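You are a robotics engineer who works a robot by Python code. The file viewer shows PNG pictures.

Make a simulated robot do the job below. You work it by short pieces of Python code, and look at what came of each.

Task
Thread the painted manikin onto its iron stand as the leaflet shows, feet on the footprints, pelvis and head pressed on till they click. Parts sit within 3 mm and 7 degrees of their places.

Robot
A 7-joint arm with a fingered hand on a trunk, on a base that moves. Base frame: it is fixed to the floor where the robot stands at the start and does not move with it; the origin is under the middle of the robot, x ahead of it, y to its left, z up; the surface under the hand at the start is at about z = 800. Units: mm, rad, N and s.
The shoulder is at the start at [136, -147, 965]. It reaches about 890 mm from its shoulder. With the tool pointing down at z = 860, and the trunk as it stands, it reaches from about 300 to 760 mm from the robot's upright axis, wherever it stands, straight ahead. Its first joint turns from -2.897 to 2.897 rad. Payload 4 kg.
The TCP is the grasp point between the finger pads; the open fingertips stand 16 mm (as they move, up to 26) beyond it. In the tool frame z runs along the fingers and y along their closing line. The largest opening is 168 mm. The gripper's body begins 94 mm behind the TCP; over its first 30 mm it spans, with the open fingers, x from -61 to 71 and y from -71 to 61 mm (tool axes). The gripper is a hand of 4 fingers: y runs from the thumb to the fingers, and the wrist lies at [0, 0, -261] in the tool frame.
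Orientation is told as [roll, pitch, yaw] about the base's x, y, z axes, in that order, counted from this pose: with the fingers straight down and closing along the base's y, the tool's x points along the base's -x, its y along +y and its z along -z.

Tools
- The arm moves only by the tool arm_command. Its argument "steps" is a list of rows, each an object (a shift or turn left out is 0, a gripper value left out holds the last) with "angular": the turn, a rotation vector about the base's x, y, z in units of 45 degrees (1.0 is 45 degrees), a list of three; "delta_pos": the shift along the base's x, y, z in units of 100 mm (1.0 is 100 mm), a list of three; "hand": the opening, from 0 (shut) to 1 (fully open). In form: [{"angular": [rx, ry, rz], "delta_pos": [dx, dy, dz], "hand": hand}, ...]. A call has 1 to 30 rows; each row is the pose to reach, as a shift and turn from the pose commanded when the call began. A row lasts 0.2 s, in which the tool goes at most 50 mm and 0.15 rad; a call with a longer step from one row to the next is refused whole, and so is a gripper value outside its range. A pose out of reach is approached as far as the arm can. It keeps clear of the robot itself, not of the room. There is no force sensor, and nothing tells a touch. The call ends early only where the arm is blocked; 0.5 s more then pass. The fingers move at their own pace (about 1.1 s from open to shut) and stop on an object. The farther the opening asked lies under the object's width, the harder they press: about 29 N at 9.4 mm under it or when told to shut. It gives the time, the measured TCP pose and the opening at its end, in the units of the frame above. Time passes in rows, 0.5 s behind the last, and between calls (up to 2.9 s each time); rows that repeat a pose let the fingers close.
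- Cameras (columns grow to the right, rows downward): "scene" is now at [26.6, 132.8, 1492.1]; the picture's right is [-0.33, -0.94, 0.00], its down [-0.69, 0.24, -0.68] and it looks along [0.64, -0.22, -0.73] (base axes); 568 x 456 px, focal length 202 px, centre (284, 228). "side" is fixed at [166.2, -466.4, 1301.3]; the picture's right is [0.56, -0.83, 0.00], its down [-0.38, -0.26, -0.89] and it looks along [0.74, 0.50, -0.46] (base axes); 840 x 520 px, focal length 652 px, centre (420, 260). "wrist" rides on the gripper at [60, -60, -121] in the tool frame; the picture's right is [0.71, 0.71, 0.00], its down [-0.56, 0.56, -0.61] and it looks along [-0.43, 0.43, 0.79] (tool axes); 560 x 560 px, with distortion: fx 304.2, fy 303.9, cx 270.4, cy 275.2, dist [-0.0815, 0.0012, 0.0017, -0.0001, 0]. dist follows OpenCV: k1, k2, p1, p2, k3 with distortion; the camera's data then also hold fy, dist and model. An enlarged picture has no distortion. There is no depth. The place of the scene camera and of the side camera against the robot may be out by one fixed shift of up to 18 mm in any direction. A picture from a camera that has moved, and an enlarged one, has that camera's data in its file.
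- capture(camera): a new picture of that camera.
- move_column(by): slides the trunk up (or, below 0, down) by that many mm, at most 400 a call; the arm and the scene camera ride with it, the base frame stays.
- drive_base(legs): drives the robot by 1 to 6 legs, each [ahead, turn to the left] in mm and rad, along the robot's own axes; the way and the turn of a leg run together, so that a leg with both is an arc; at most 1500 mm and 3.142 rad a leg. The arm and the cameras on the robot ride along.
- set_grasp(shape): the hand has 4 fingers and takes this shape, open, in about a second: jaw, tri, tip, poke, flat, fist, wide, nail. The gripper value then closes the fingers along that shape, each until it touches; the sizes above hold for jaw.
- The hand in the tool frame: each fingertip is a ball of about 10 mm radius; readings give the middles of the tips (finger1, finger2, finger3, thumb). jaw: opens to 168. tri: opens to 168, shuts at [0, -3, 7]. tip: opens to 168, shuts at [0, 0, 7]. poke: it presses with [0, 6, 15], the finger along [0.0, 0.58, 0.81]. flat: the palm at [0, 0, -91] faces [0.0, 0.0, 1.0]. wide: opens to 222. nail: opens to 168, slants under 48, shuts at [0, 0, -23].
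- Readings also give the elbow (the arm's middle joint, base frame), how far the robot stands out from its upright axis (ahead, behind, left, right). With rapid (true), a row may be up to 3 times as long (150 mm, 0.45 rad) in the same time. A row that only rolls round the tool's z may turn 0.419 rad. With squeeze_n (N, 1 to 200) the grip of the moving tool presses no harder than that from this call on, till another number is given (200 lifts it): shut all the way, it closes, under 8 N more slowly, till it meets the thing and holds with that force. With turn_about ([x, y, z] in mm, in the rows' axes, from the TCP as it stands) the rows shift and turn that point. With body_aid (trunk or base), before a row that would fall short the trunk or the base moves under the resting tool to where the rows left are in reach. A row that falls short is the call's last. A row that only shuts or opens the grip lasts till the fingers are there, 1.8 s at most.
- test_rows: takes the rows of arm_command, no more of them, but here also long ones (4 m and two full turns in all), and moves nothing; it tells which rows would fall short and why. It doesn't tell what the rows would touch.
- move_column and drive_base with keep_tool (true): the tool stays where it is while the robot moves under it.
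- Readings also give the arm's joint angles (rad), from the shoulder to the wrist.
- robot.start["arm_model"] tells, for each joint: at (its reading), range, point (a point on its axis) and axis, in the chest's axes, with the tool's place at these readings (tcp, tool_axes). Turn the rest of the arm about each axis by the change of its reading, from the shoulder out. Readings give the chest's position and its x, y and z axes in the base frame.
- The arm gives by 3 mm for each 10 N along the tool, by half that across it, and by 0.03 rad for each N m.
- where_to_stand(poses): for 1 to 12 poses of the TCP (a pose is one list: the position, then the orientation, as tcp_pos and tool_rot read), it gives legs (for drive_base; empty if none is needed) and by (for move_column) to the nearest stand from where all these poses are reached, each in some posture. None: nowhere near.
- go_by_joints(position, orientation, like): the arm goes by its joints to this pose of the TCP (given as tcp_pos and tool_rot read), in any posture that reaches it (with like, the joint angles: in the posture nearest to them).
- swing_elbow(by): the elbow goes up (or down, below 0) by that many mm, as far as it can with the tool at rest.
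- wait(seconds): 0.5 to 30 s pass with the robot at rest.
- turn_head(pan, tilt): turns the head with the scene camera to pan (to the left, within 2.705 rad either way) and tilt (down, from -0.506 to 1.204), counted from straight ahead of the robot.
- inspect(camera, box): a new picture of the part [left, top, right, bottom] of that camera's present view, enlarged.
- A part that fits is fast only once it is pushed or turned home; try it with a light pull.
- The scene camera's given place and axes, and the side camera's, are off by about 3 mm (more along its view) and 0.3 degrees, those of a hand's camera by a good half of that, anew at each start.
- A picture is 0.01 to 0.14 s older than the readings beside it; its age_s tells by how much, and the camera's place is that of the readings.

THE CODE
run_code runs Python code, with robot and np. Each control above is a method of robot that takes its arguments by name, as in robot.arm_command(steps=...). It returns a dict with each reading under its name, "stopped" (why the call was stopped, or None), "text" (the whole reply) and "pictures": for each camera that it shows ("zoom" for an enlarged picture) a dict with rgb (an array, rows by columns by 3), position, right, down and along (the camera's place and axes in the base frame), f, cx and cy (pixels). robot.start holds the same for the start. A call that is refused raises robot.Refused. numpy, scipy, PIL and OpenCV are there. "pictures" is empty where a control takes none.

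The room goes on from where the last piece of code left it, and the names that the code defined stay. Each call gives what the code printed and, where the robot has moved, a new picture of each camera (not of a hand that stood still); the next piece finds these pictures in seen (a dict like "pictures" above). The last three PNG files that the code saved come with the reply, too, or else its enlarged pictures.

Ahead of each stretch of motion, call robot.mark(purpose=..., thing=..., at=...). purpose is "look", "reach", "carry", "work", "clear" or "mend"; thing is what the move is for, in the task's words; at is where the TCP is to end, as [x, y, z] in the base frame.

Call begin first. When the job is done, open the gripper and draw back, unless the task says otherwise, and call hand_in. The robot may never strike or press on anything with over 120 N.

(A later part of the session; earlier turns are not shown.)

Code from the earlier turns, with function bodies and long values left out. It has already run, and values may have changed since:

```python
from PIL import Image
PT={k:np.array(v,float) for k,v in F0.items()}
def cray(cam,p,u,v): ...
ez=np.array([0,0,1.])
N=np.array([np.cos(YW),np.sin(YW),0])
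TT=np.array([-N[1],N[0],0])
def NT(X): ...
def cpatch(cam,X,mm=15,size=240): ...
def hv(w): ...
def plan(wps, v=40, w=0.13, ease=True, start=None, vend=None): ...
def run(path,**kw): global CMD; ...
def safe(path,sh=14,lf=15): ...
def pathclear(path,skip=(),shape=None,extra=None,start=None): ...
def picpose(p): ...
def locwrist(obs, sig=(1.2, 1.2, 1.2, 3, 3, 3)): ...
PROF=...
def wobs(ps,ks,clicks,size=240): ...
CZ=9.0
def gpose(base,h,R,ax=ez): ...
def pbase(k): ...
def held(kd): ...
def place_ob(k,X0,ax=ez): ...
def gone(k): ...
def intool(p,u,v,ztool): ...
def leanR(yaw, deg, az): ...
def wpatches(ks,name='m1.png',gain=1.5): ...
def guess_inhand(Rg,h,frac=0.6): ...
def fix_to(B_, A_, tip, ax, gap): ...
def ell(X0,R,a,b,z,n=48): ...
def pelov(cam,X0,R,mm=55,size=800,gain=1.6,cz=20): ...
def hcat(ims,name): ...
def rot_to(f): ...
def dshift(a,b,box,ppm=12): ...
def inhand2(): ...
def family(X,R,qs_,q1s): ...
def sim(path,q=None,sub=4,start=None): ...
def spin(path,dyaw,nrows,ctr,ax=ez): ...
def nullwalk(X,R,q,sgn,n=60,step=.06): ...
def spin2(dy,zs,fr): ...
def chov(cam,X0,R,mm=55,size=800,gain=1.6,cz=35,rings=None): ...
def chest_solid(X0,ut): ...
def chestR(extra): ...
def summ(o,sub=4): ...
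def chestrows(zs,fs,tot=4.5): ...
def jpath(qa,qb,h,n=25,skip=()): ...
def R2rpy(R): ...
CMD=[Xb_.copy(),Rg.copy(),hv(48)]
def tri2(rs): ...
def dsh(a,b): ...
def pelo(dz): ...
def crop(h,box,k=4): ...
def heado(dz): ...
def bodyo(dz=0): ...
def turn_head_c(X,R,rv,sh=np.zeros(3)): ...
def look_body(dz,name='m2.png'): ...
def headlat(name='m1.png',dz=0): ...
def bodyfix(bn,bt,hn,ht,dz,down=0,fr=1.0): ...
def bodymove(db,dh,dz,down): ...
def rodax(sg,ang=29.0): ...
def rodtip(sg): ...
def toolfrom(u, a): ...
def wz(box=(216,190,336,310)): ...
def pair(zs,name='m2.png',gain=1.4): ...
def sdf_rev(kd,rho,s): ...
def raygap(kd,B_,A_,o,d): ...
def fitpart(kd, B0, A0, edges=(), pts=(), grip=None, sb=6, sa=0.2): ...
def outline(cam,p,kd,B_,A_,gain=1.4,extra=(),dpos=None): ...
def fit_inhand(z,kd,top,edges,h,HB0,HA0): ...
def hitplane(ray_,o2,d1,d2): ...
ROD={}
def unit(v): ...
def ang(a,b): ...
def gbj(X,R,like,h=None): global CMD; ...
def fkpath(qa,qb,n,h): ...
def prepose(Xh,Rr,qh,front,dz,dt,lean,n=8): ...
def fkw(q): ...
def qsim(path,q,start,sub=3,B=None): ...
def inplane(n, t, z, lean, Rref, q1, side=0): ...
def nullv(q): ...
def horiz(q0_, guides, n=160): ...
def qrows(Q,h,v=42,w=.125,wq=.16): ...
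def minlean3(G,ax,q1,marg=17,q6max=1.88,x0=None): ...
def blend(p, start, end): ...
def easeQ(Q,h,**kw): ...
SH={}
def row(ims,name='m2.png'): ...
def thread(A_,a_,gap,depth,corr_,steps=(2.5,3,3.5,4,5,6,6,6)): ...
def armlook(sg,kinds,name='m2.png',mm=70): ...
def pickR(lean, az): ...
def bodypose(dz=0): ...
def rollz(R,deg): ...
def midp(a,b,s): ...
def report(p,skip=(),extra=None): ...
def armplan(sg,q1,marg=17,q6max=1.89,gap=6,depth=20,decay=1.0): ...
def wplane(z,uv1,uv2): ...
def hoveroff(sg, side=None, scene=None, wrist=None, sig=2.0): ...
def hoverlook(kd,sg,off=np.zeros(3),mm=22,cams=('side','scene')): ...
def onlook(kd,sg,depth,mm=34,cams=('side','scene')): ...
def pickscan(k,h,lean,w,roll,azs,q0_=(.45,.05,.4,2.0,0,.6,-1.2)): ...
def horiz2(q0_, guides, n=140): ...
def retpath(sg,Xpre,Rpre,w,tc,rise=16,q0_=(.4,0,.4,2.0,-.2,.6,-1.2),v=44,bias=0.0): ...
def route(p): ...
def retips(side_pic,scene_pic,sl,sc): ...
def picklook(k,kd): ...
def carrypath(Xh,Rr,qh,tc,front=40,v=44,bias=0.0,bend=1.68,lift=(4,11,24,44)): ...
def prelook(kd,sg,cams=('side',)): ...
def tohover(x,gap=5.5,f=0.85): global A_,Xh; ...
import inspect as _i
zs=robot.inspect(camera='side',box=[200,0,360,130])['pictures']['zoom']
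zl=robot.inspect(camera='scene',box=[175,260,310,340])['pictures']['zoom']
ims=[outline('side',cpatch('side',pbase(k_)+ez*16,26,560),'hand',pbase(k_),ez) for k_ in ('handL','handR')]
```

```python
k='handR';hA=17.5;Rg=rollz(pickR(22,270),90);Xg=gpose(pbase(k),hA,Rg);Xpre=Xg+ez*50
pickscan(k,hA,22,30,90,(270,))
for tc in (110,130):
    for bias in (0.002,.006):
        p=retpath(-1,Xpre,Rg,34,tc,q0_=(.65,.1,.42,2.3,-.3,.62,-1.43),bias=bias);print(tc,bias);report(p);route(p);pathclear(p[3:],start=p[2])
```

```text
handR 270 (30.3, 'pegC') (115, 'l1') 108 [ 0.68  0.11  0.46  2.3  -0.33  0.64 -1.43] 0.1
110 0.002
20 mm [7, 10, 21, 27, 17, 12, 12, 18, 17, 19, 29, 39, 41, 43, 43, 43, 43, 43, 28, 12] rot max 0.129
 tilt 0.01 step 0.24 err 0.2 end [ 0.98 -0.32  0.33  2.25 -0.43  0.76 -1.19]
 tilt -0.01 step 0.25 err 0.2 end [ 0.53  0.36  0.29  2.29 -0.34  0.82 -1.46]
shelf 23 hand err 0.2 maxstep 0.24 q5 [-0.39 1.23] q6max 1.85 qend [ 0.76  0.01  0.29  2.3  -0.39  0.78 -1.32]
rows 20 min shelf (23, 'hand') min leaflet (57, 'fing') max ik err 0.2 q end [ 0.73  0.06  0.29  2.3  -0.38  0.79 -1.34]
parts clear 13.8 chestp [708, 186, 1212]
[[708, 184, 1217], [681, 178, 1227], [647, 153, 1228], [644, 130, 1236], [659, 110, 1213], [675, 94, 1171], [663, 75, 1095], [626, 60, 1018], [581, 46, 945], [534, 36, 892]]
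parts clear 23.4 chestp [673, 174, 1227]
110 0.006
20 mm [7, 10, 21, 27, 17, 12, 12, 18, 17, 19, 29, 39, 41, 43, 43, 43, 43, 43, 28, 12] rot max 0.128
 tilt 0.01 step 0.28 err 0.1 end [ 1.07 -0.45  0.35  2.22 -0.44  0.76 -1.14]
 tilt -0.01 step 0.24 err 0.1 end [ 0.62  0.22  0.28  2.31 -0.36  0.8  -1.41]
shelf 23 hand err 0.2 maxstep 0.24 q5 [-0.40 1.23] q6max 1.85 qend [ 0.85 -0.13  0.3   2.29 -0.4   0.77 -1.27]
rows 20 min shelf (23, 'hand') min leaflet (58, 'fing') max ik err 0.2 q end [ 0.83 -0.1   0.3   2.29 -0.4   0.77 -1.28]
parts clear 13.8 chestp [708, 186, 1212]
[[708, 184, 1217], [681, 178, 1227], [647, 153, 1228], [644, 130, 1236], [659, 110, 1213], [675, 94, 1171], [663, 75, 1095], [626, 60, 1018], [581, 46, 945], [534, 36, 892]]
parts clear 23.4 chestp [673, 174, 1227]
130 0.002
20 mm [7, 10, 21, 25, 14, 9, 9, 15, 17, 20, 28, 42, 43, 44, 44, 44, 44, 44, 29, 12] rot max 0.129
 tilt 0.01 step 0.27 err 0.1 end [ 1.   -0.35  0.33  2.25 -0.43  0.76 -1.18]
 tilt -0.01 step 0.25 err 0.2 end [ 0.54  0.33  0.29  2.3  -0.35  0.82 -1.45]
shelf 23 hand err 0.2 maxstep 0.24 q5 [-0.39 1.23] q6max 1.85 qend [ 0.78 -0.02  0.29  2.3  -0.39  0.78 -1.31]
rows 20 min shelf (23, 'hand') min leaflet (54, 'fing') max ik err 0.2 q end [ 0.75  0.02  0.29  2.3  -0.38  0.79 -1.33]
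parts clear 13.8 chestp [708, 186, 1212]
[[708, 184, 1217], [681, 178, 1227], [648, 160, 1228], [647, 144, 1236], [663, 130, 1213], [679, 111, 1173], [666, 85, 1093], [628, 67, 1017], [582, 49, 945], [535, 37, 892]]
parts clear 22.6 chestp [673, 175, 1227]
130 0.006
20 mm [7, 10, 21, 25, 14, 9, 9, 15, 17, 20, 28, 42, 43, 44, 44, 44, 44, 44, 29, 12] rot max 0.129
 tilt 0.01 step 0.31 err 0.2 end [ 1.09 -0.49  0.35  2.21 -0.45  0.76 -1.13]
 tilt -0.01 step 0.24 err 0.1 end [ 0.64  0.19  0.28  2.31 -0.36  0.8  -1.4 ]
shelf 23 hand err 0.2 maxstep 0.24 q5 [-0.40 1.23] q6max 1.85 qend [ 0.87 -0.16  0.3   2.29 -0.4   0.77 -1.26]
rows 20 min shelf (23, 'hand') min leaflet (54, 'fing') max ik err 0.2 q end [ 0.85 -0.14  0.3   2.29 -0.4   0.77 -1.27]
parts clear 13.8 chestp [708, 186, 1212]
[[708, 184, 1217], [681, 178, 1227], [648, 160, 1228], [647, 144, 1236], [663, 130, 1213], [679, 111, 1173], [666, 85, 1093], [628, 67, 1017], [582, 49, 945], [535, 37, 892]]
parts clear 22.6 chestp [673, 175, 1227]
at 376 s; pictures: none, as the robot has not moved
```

```python
p=retpath(-1,Xpre,Rg,34,110,q0_=(.65,.1,.42,2.3,-.3,.62,-1.43),bias=0.001);report(p);assert pathclear(p[3:],start=p[2])>15
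robot.mark(purpose='reach',thing='wooden hand',at=[float(x_) for x_ in Xg])
r=run(p)
S=bodypose()
ps,ks=wpatches(['handL','handR']+[x_ for x_ in PT if x_.startswith('peg')]);print(ks)
ZS2=robot.inspect(camera='scene',box=[210,150,300,240])['pictures']['zoom'];Image.fromarray(ZS2['rgb']).save('m2.png')
```

```text
20 mm [7, 10, 21, 27, 17, 12, 12, 18, 17, 19, 29, 39, 41, 43, 43, 43, 43, 43, 28, 12] rot max 0.129
 tilt 0.01 step 0.23 err 0.2 end [ 0.96 -0.29  0.33  2.26 -0.43  0.77 -1.2 ]
 tilt -0.01 step 0.25 err 0.2 end [ 0.5   0.39  0.29  2.29 -0.34  0.83 -1.47]
shelf 23 hand err 0.2 maxstep 0.24 q5 [-0.38 1.23] q6max 1.85 qend [ 0.74  0.04  0.29  2.3  -0.38  0.79 -1.34]
rows 20 min shelf (23, 'hand') min leaflet (57, 'fing') max ik err 0.2 q end [ 0.7   0.1   0.29  2.3  -0.38  0.8  -1.36]
parts clear 13.8 chestp [708, 186, 1212]
parts clear 23.4 chestp [673, 174, 1227]
t 380.1 stop None tcp [526.2, -47.7, 883.0] nt [527.12  36.12 883.  ] rot [0.282, 0.265, -0.904] w 34.3
 q [0.707, 0.087, 0.288, 2.314, -0.377, 0.785, -1.36] base [160.2, 213.8, -0.168] chest [159.2, 213.2, 1105.5] trunk [-590.0, 0.0]
 tips [[25.6, -0.5, 6.6], [0.2, 26.2, 7.0], [-25.3, 0.5, 6.8], [-0.1, -26.3, 6.3]]
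 err nt [ 0.96  1.31 -0.14] rot(mrad) [ 0.54 -4.7   1.48]
body vs clicked (across, up): [(16.67, 123.17), (-13.17, 71.17), (-17.17, 104.5), (-12.33, -105.17)]
['handL', 'handR', 'pegA', 'pegT', 'pegE', 'pegL']
at 380 s; pictures: scene, wrist, side, m1.png, m2.png
```

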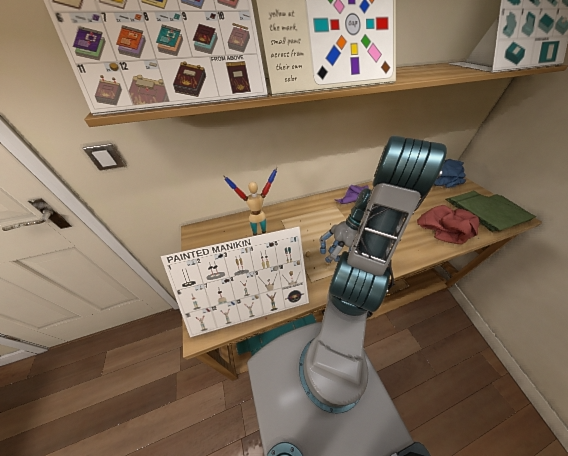

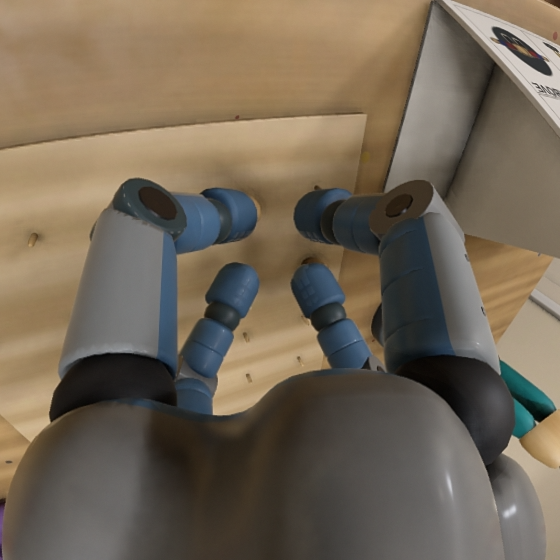

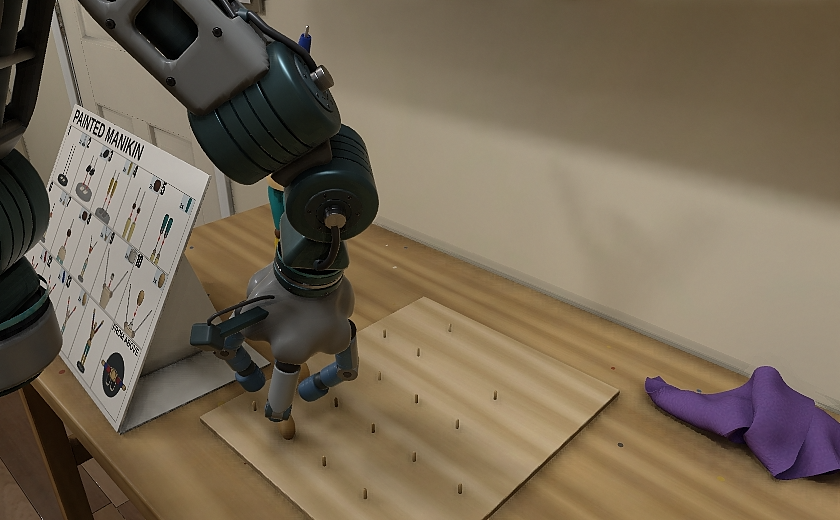

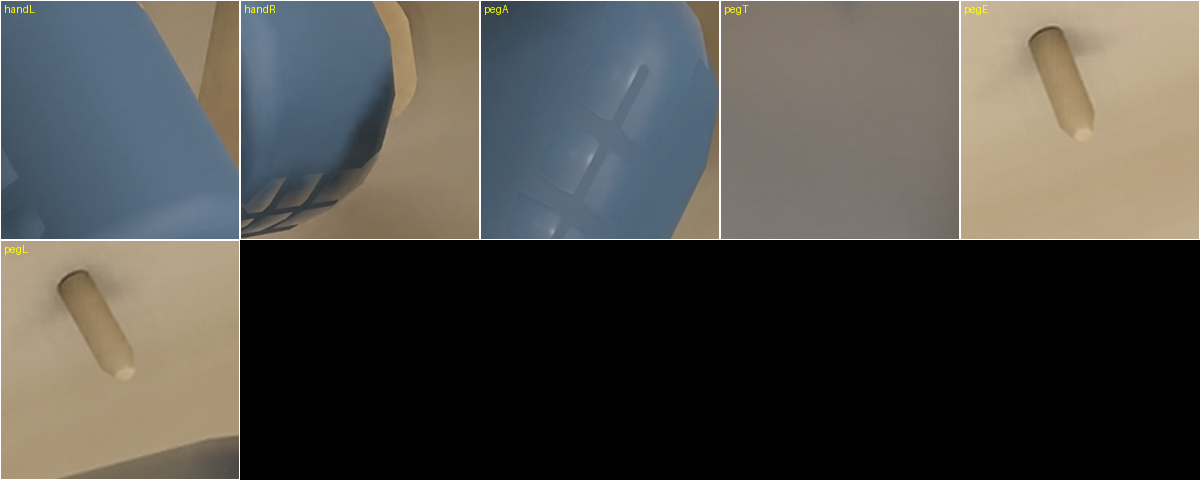

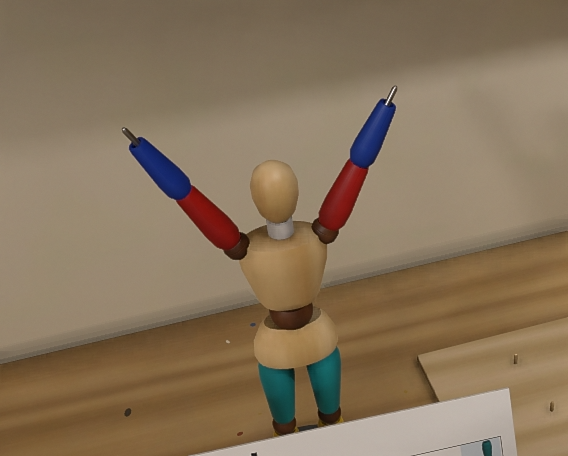

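```python
retips(zs,ZS2,{1:(232.5,51),-1:(532.5,104)},{1:(124,129.5),-1:(395.5,87.5)})
Xt,Rt,x,e=locwrist(wobs(ps,ks,{'pegE':(1083,134),'pegL':(125,373)}))
d=Xt-CMD[0];print(x.round(2),e.round(2),'true-CMD',NT(d))
assert np.linalg.norm(d)<5
Xg1=Xg-d*np.array([.8,.8,0])+ez*(max(0,-d[2])+0.7)
p=plan([(Xg1+ez*26,Rg,hv(34)),(Xg1,Rg,hv(29))],v=24)
safe(p);assert pathclear(p,skip=(k,))>3;pathclear(p)
r=run(p)
z0=picklook(k,'hand')
```

```text
1 [ 721.7  360.9 1195.9] [0.3 0.3] moved [-0.7  0.1 -0.4]
-1 [ 710.3  190.1 1196. ] [0.4 0.4] moved [ 0.6  0.1 -0.3]
[-0.43  0.13 -0.91  0.1   1.35  0.09] [0.24 0.17] true-CMD [-1.55  0.95 -0.99]
rows 4 shelf 267 leaflet 103 ikerr 0.2 q [ 0.71  0.08  0.46  2.29 -0.33  0.64 -1.42]
parts clear 29.9 pegC [527, 34, 835]
parts clear 2.8 handR [527, 34, 835]
t 381.4 stop None tcp [526.7, -51.0, 834.8] nt [528.14  32.94 834.8 ] rot [0.277, 0.265, -0.906] w 27.9
 q [0.707, 0.077, 0.457, 2.3, -0.332, 0.637, -1.417] base [160.2, 213.8, -0.168] chest [159.3, 213.1, 1105.5] trunk [-590.0, 0.0]
 tips [[23.2, 0.3, 6.1], [0.3, 23.7, 6.7], [-23.3, 0.0, 5.9], [0.6, -24.0, 7.2]]
 err nt [ 0.74 -1.12 -0.03] rot(mrad) [-3.   -1.43  0.79]
grip centre off axis [ 1.5 -1.3 19.6]
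at 381 s; pictures: scene, wrist, side, m2.png
```

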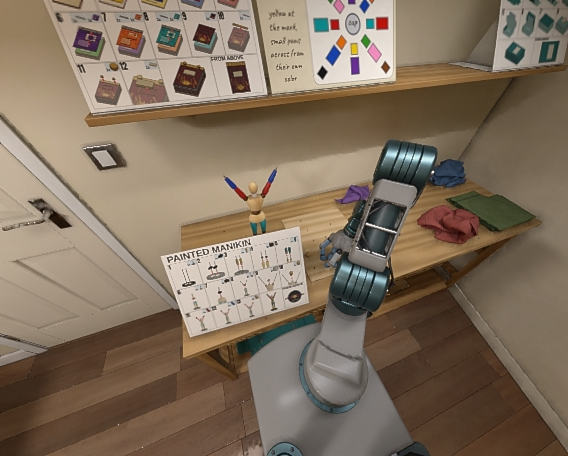

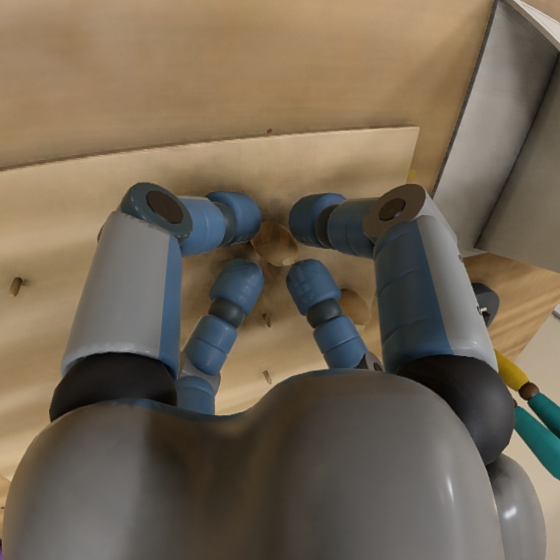

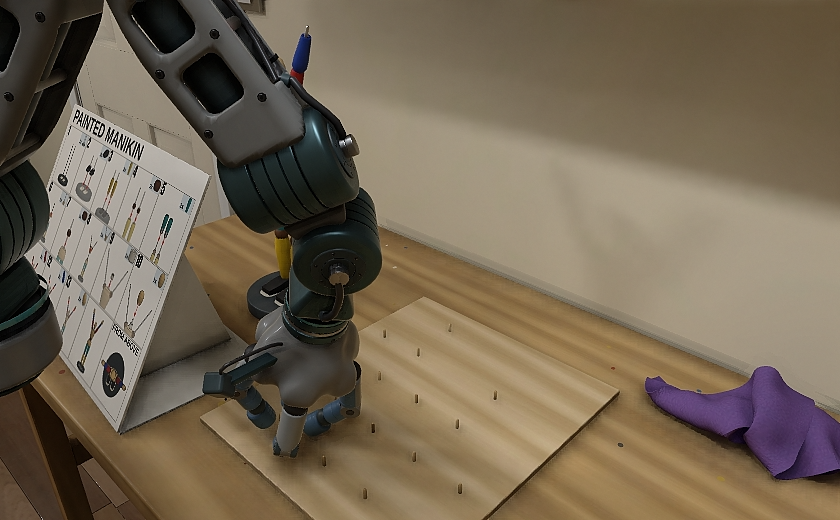

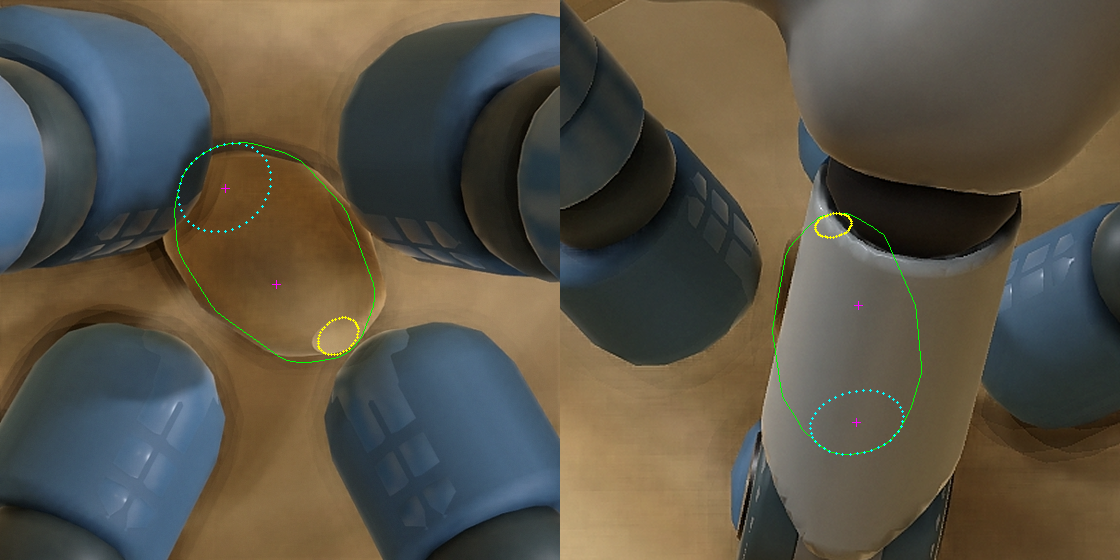

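```python
Xc_=CMD[0]-N*1.2+TT*1.2-ez*2.2
r=run([(Xc_,Rg,hv(26)),(Xc_,Rg,0)],squeeze_n=1.8)
z1=wz();X,R=picpose(z1);row([outline('wrist',z0,'hand',pbase(k),ez),outline('wrist',z1,'hand',pbase(k),ez,extra=[X+R[:,2]*CZ])]);print(NT(X+R[:,2]*CZ-pbase(k)))
HB,HA=guess_inhand(Rg,17.5,0.8)
Xh,Rr,qh=armplan(1,-0.45,depth=11)
for tc in (130,170):
    p=carrypath(Xh,Rr,qh,tc,lift=(4,10,20,40));report(p,skip=(k,),extra=held('hand'));route(p)
```

```text
t 382.6 stop None tcp [525.9, -49.3, 834.1] nt [527.08  34.5  834.1 ] rot [0.277, 0.265, -0.906] w 14.1
 q [0.707, 0.075, 0.459, 2.309, -0.33, 0.625, -1.422] base [160.2, 213.8, -0.168] chest [159.4, 212.9, 1105.4] trunk [-590.0, 0.0]
 tips [[18.1, -0.4, 5.0], [-0.4, 17.2, 6.9], [-18.0, -0.4, 7.2], [0.0, -15.4, 7.1]]
 err nt [ 0.88 -0.76  1.47] rot(mrad) [-3.   -1.43  0.79]
[ 0.31 -0.54 18.16]
roll 90 hand-wire 24.2 piece-wire 6.5 hover [ 718.   372.9 1225.6] [ 0.29 -0.24 -0.93] cam [-0.57  0.73 -0.37] [-0.45  0.25  0.32  0.86 -1.15  1.89  1.39] (17, 'hand', 96, 'l1')
 stroke [19, 22, 24, 27] [-0.45  0.28  0.33  0.9  -1.32  1.86  1.53] err 0.0
24 mm [4, 6, 10, 20, 37, 40, 38, 35, 33, 36, 36, 35, 32, 27, 28, 16, 39, 44, 42, 34, 36, 35, 24, 10] rot max 0.13
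 tilt 0.01 step 0.27 err 0.2 end [-0.35  0.08  0.17  1.06 -1.23  1.89  1.55]
 tilt -0.01 step 0.25 err 0.2 end [-0.74  0.66  0.23  0.97 -1.28  1.85  1.4 ]
shelf 54 hand err 0.2 maxstep 0.25 q5 [-1.28 0.01] q6max 1.86 qend [-0.55  0.39  0.19  1.03 -1.28  1.86  1.48]
rows 24 min shelf (54, 'hand') min leaflet (74, 'hand') max ik err 0.1 q end [-0.59  0.44  0.19  1.02 -1.28  1.86  1.47]
parts clear 29.6 chestp [678, 373, 1229]
[[526, 35, 837], [526, 35, 853], [552, 39, 899], [599, 49, 961], [630, 60, 1019], [660, 75, 1083], [677, 93, 1146], [671, 116, 1196], [657, 158, 1226], [653, 243, 1235], [647, 313, 1231], [672, 365, 1229]]
24 mm [4, 6, 10, 20, 36, 40, 39, 36, 34, 37, 38, 37, 35, 31, 32, 13, 38, 42, 34, 28, 29, 29, 22, 10] rot max 0.125
 tilt 0.01 step 0.27 err 0.2 end [-0.33  0.05  0.17  1.06 -1.23  1.89  1.55]
 tilt -0.01 step 0.24 err 0.2 end [-0.73  0.65  0.23  0.97 -1.28  1.85  1.4 ]
shelf 54 hand err 0.2 maxstep 0.24 q5 [-1.27 -0.00] q6max 1.87 qend [-0.54  0.37  0.18  1.04 -1.27  1.87  1.49]
rows 24 min shelf (54, 'hand') min leaflet (68, 'hand') max ik err 0.2 q end [-0.58  0.43  0.19  1.03 -1.28  1.86  1.47]
parts clear 15.8 chestp [684, 129, 1164]
[[526, 35, 837], [526, 35, 853], [552, 40, 898], [600, 54, 960], [634, 70, 1018], [665, 91, 1082], [684, 118, 1146], [677, 154, 1197], [663, 194, 1226], [652, 268, 1234], [646, 324, 1231], [671, 366, 1229]]
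at 383 s; pictures: scene, wrist, side, m2.png
```

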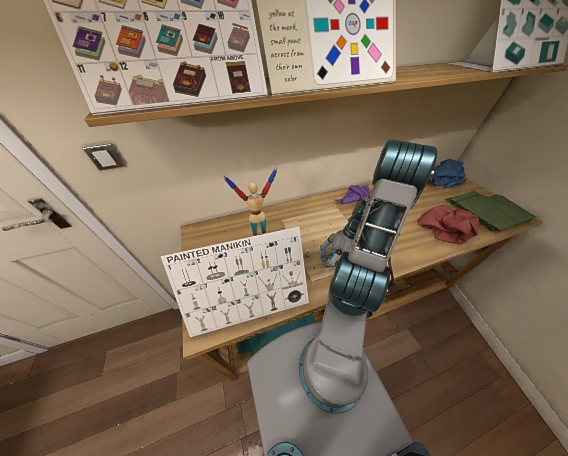

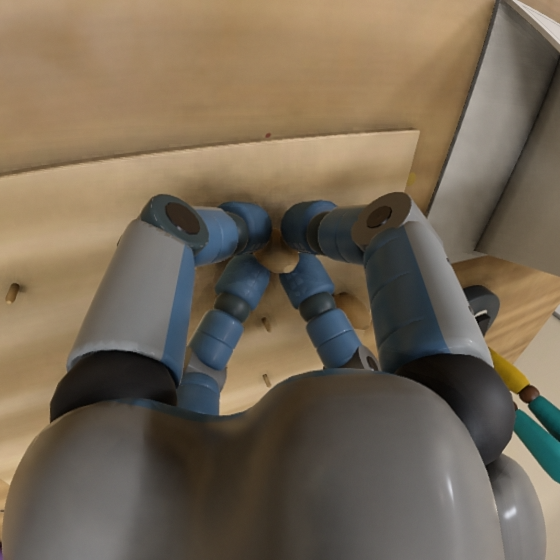

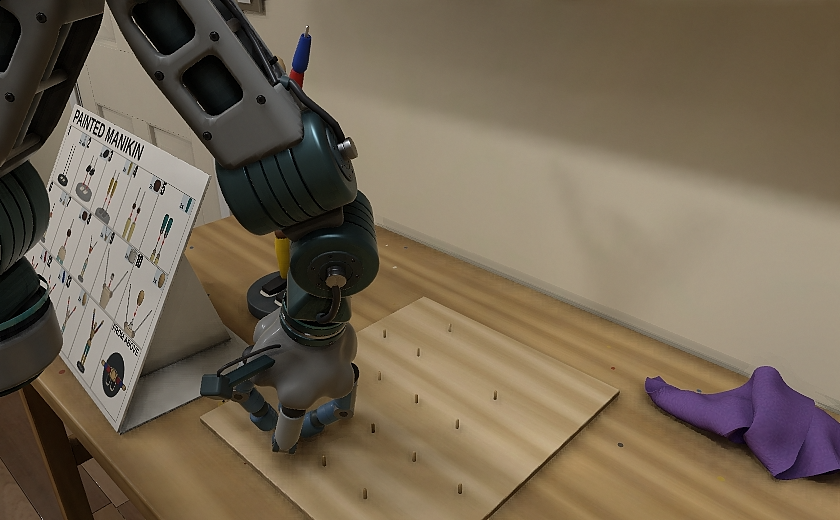

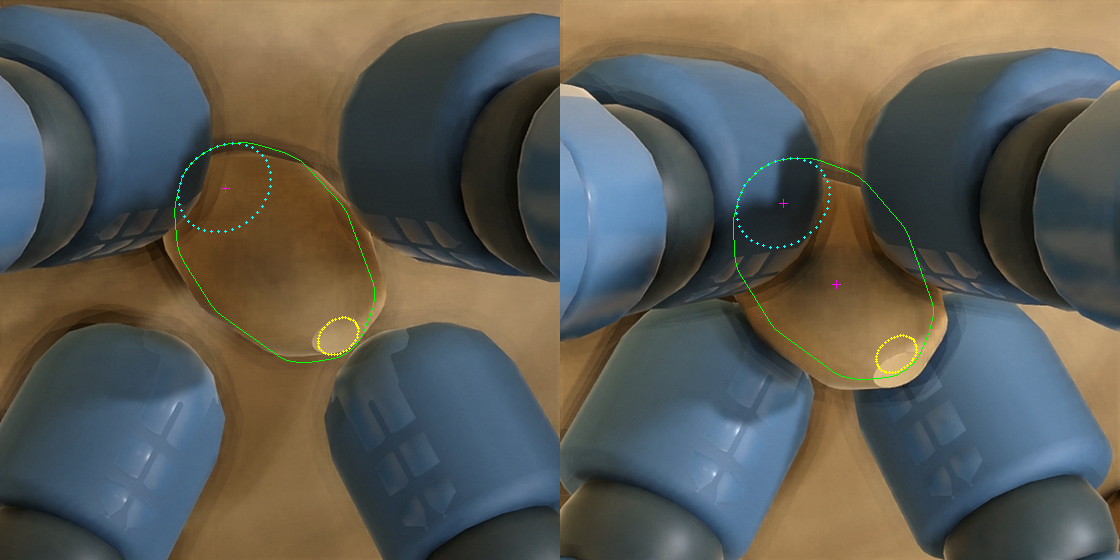

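```python
p=carrypath(Xh,Rr,qh,125,lift=(4,10,20,40));report(p,skip=(k,),extra=held('hand'))
gone(k);sg=1;kd='hand';T_,a_=ROD[sg]
robot.mark(purpose='carry',thing='wooden hand',at=[float(x_) for x_ in Xh])
r=run(p)
PP=prelook(kd,sg,cams=('side','scene'));S=bodypose()
```

```text
25 mm [4, 6, 10, 20, 35, 38, 37, 34, 31, 34, 35, 34, 32, 28, 25, 23, 18, 42, 42, 39, 33, 35, 34, 23, 10] rot max 0.126
 tilt 0.01 step 0.22 err 0.2 end [-0.36  0.1   0.17  1.06 -1.24  1.88  1.54]
 tilt -0.01 step 0.24 err 0.2 end [-0.74  0.66  0.23  0.97 -1.28  1.85  1.4 ]
shelf 54 hand err 0.2 maxstep 0.24 q5 [-1.28 0.03] q6max 1.86 qend [-0.56  0.4   0.19  1.03 -1.28  1.86  1.48]
rows 25 min shelf (54, 'hand') min leaflet (75, 'hand') max ik err 0.2 q end [-0.58  0.44  0.19  1.03 -1.28  1.86  1.47]
parts clear 29.6 chestp [678, 373, 1229]
t 388.1 stop None tcp [728.9, 261.4, 1228.2] nt [ 678.38  373.39 1228.2 ] rot [0.329, -0.209, -1.866] w 14.4
 q [-0.548, 0.379, 0.192, 1.028, -1.293, 1.866, 1.503] base [160.2, 213.8, -0.168] chest [159.3, 213.1, 1105.4] trunk [-590.0, 0.0]
 tips [[17.4, -0.6, 6.0], [-0.4, 17.2, 6.9], [-18.0, -0.4, 7.2], [0.0, -15.4, 7.1]]
 err nt [ 0.35  0.53 -0.42] rot(mrad) [-4.06 -3.54  3.55]
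(54, 'hand', 104, 'l1')
body vs clicked (across, up): [(0.0, 0.0), (0.0, 0.0), (-0.17, 0.0), (0.17, 0.0)]
at 388 s; pictures: scene, wrist, side, m2.png
```

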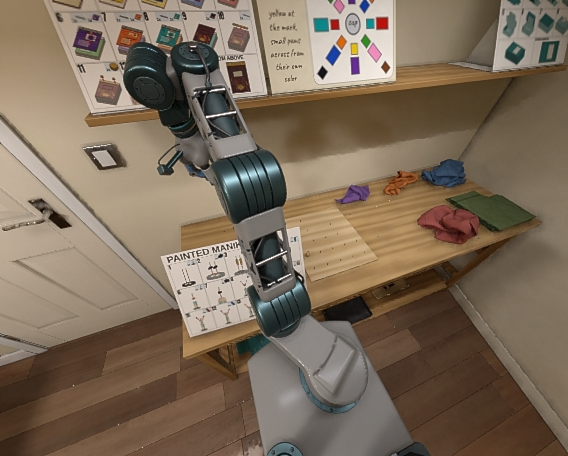

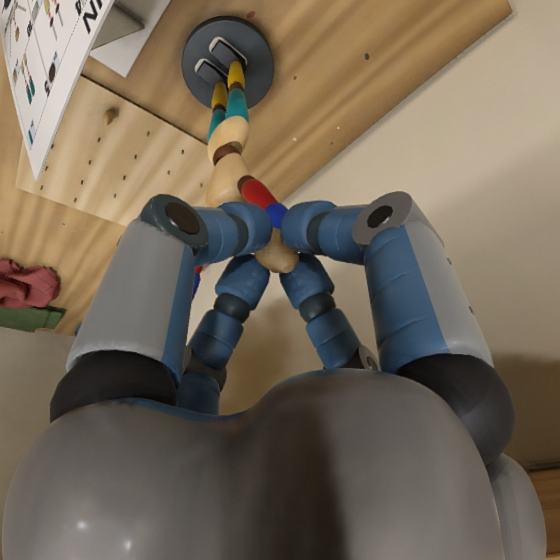

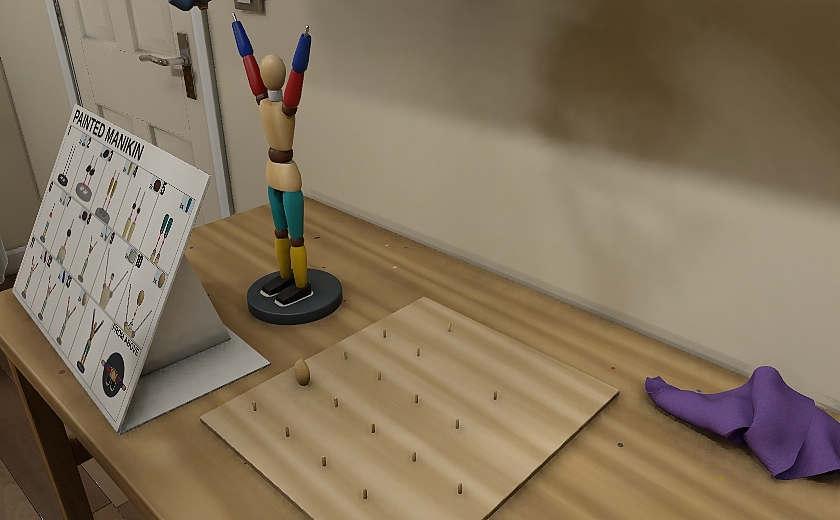

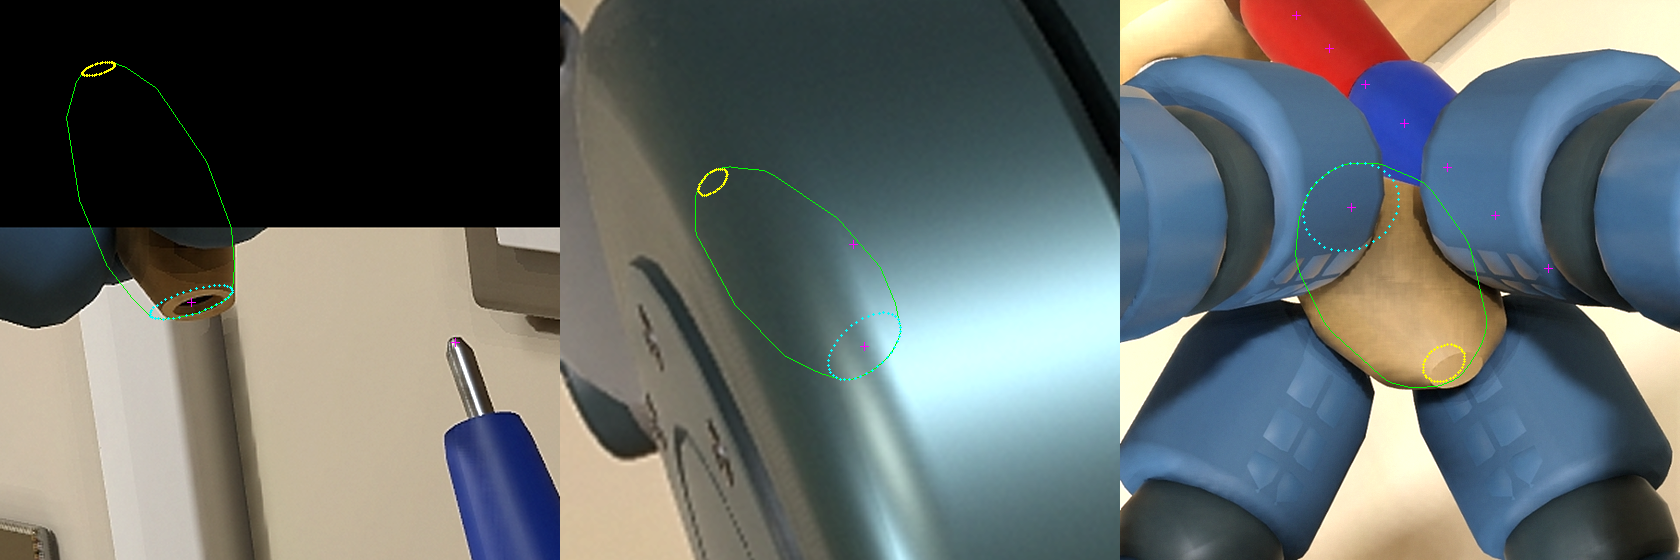

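```python
def up(im,box,s,g=1.0):
    a=Image.fromarray(np.clip(im*g,0,255).astype(np.uint8)).crop(box);return a.resize((int(a.width*s),int(a.height*s)),Image.LANCZOS)
a=up(z0['rgb'].astype(float),(130,110,410,390),2,1.7)
b=Image.fromarray(np.clip(cpatch('wrist',pbase('handL')+ez*16,26,560)['rgb']*1.3,0,255).astype(np.uint8))
c=Image.fromarray(np.clip(cpatch('side',pbase('handL')+ez*16,26,560)['rgb']*1.3,0,255).astype(np.uint8))
row([a,b,c])
zl=robot.inspect(camera='side',box=[50,300,150,410])['pictures']['zoom'];Image.fromarray(np.clip(zl['rgb']*1.4,0,255).astype(np.uint8)).save('m1.png')
import os
print([f for f in os.listdir('.') if f.endswith('png')][:200])
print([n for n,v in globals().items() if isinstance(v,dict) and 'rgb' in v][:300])
```

```text
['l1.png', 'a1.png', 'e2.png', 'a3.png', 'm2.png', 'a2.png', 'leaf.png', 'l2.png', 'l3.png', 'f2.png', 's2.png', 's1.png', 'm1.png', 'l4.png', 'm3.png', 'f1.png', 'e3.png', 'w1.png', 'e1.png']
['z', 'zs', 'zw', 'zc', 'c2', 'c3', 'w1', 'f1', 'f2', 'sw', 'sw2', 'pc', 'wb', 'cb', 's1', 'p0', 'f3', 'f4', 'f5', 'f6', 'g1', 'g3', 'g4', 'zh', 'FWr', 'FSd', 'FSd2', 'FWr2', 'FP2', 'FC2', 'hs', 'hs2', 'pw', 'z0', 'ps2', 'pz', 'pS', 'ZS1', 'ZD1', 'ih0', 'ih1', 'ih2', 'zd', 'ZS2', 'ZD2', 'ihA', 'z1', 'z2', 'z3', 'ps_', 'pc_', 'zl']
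at 388 s; pictures: m2.png, m1.png
```

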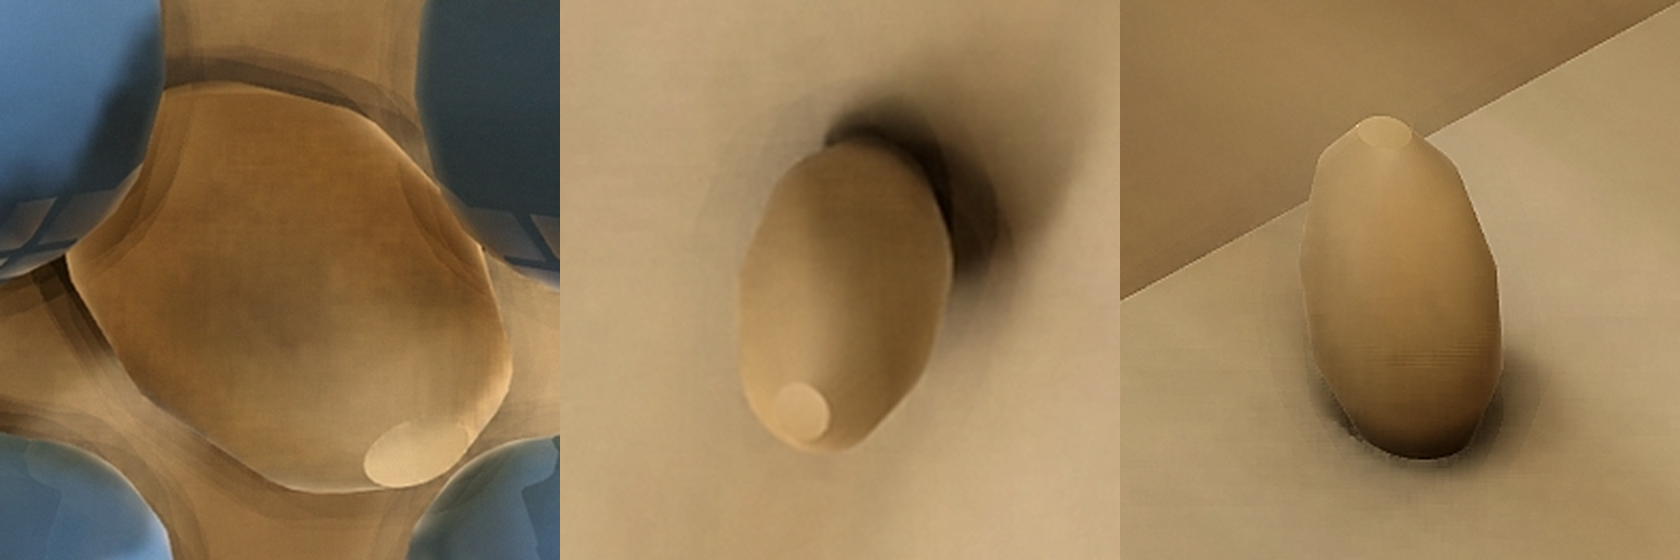

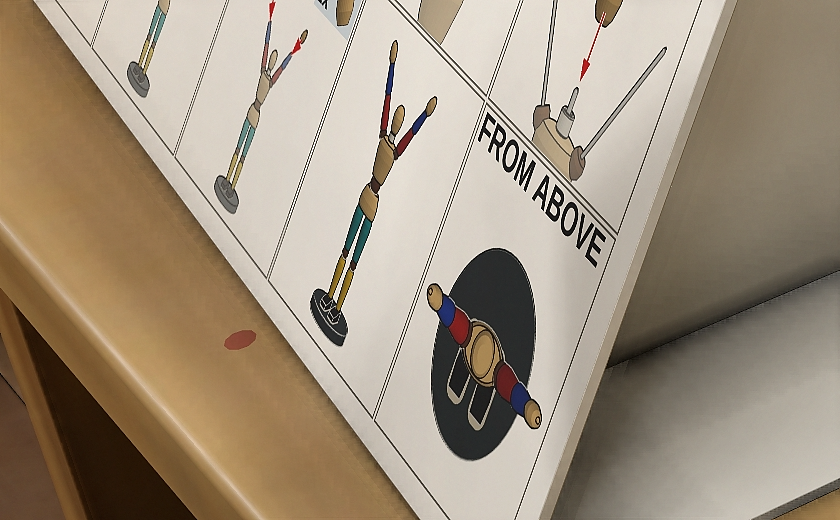

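```python
import cv2
za=robot.inspect(camera='side',box=[85,320,140,405])['pictures']['zoom'];print(za['rgb'].shape)
Image.fromarray(np.clip(za['rgb']*1.4,0,255).astype(np.uint8)).save('m1.png')
print(Image.open('leaf.png').size,[Image.open(f).size for f in ('l1.png','l2.png','l3.png','l4.png')])
Image.open('leaf.png').save('m3.png')
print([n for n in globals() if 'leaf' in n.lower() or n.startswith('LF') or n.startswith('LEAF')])
```

```text
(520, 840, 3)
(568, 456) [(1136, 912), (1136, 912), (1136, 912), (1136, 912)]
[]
at 388 s; pictures: m1.png, m3.png
```

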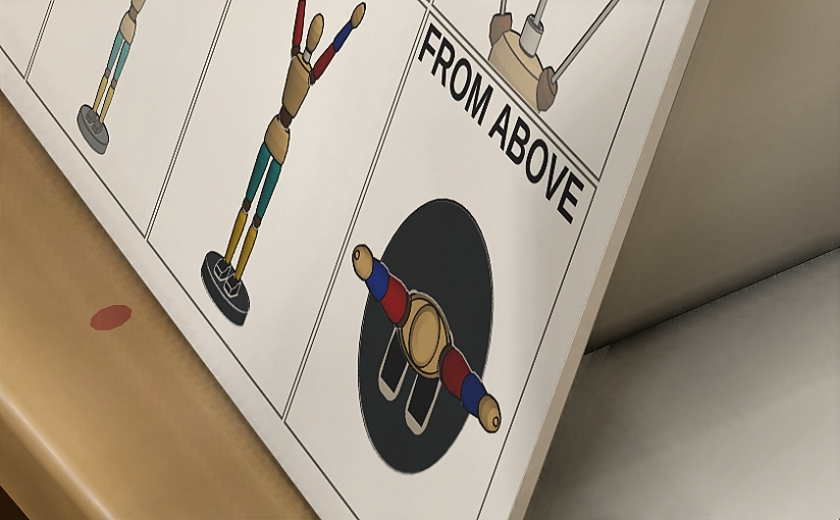

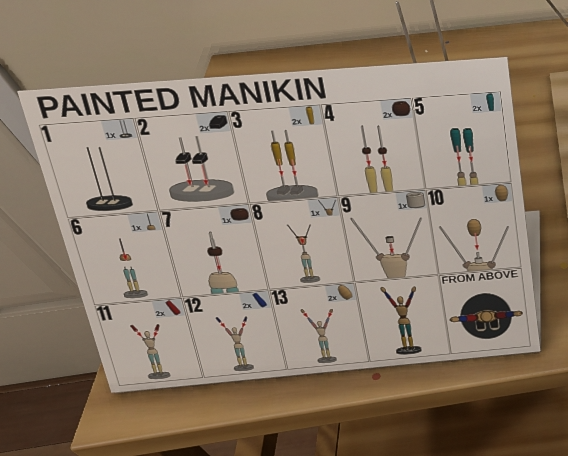

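```python
zb=robot.inspect(camera='side',box=[60,310,150,420])['pictures']['zoom']
im=np.clip(za['rgb']*1.4,0,255).astype(np.uint8)
# panel corners in za: TL(430,12) TR(596,186) BL(286,420); right edge passes (478,512), bottom edge passes (360,518)
def inter(a,b,c,d):
    l1=np.cross([*a,1],[*b,1]);l2=np.cross([*c,1],[*d,1]);p=np.cross(l1,l2);return p[:2]/p[2]
BR=inter((596,186),(478,512),(286,420),(360,518));print(BR)
Hm=cv2.getPerspectiveTransform(np.float32([(430,12),(596,186),BR,(286,420)]),np.float32([(0,0),(1000,0),(1000,1000),(0,1000)]))
o=cv2.warpPerspective(im,Hm,(1000,1000),flags=cv2.INTER_CUBIC);Image.fromarray(o).save('m1.png')
Image.open('l4.png').save('m3.png')
```

```text
[438.3  621.69]
at 388 s; pictures: m1.png, m3.png
```

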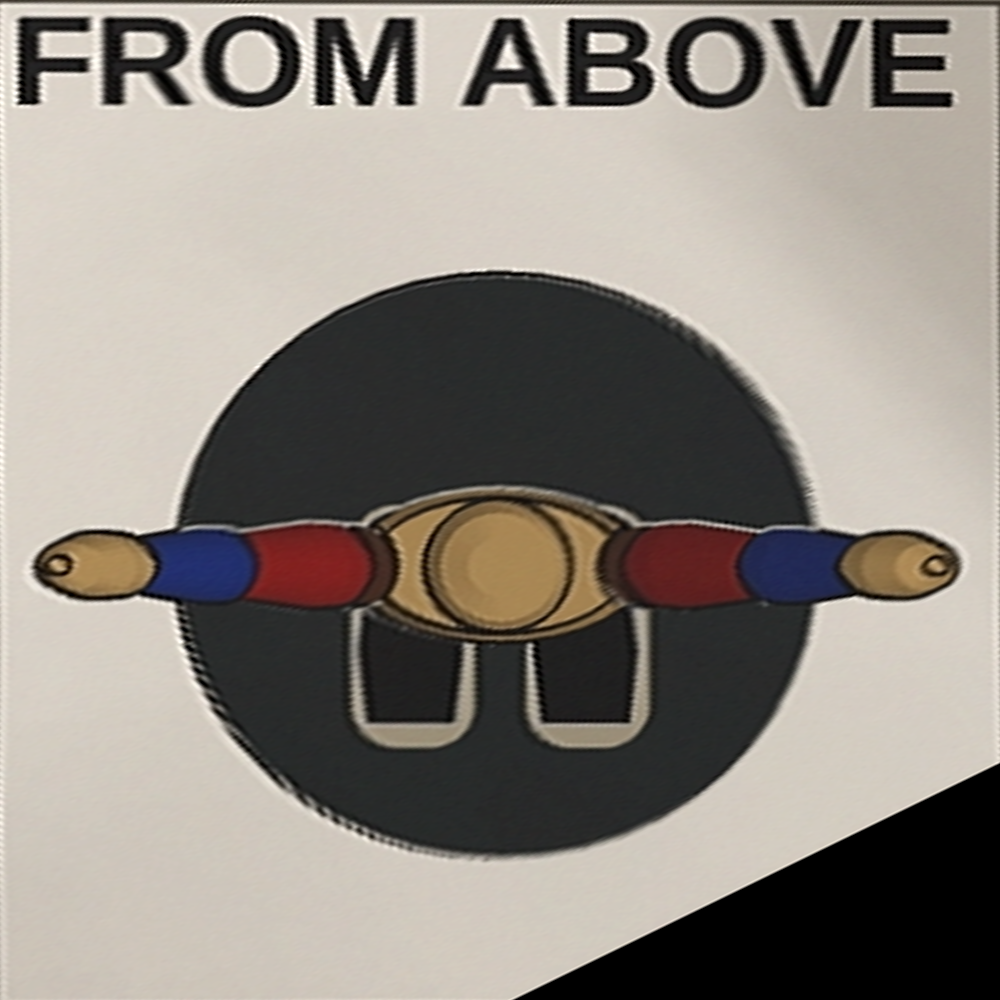

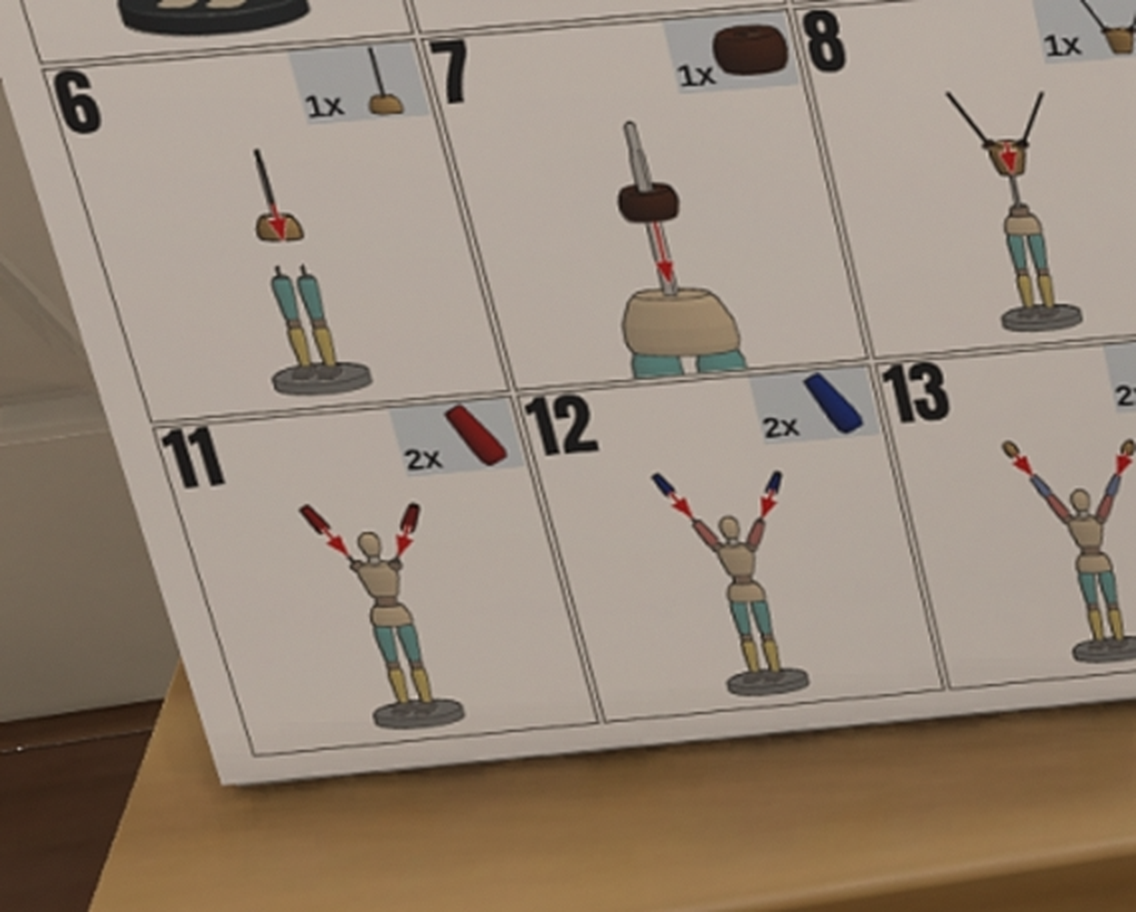

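```python
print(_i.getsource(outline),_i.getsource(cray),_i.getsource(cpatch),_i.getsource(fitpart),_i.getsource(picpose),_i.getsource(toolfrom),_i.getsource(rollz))
pwL=cpatch('wrist',pbase('handL')+ez*16,26,560);psL=cpatch('side',pbase('handL')+ez*16,26,560)
```

```text
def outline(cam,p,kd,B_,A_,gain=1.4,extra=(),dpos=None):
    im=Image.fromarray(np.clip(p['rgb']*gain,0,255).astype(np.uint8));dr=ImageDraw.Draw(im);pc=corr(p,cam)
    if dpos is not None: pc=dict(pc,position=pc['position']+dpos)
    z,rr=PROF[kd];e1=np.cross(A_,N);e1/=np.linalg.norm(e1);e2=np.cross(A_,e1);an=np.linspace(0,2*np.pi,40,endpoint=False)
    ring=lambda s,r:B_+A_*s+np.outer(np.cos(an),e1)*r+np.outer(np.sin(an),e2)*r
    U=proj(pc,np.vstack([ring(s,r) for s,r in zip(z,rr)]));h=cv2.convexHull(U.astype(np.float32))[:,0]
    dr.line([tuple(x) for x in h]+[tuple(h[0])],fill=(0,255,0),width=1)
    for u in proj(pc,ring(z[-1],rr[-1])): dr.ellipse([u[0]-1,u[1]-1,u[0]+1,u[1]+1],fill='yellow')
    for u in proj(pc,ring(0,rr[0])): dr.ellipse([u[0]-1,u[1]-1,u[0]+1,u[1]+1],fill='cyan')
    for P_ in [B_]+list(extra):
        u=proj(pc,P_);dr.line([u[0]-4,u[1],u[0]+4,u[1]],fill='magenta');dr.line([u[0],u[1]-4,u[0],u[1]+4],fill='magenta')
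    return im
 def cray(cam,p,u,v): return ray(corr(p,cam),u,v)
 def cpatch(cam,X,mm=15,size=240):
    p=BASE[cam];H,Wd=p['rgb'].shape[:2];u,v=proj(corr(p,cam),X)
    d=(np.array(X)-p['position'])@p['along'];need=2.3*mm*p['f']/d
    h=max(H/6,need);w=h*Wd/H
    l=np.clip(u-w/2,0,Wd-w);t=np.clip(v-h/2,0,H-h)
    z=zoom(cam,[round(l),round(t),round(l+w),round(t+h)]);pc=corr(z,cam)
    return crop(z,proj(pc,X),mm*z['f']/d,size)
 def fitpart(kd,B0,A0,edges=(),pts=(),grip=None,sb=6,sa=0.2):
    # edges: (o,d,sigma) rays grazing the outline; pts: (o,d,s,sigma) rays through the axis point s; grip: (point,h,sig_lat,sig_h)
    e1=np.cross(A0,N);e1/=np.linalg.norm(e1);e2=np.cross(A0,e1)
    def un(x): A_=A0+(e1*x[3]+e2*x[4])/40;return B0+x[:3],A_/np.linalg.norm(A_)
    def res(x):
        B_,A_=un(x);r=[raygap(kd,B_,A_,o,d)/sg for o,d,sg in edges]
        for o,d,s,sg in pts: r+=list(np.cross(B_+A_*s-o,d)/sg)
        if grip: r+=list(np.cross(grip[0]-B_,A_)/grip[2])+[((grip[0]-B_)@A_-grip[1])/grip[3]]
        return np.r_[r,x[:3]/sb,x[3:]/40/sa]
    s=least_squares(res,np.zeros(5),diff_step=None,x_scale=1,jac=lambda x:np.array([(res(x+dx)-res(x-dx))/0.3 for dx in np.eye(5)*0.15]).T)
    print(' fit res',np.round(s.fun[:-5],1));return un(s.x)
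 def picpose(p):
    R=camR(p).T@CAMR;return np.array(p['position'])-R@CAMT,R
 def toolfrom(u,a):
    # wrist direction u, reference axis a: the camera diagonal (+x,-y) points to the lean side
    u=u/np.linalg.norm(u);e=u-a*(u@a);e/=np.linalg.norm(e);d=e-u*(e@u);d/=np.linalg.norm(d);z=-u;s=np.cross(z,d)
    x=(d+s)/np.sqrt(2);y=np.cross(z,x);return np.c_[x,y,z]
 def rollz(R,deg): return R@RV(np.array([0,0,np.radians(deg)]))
at 388 s; pictures: 1921_zoom.png, 1922_zoom.png
```

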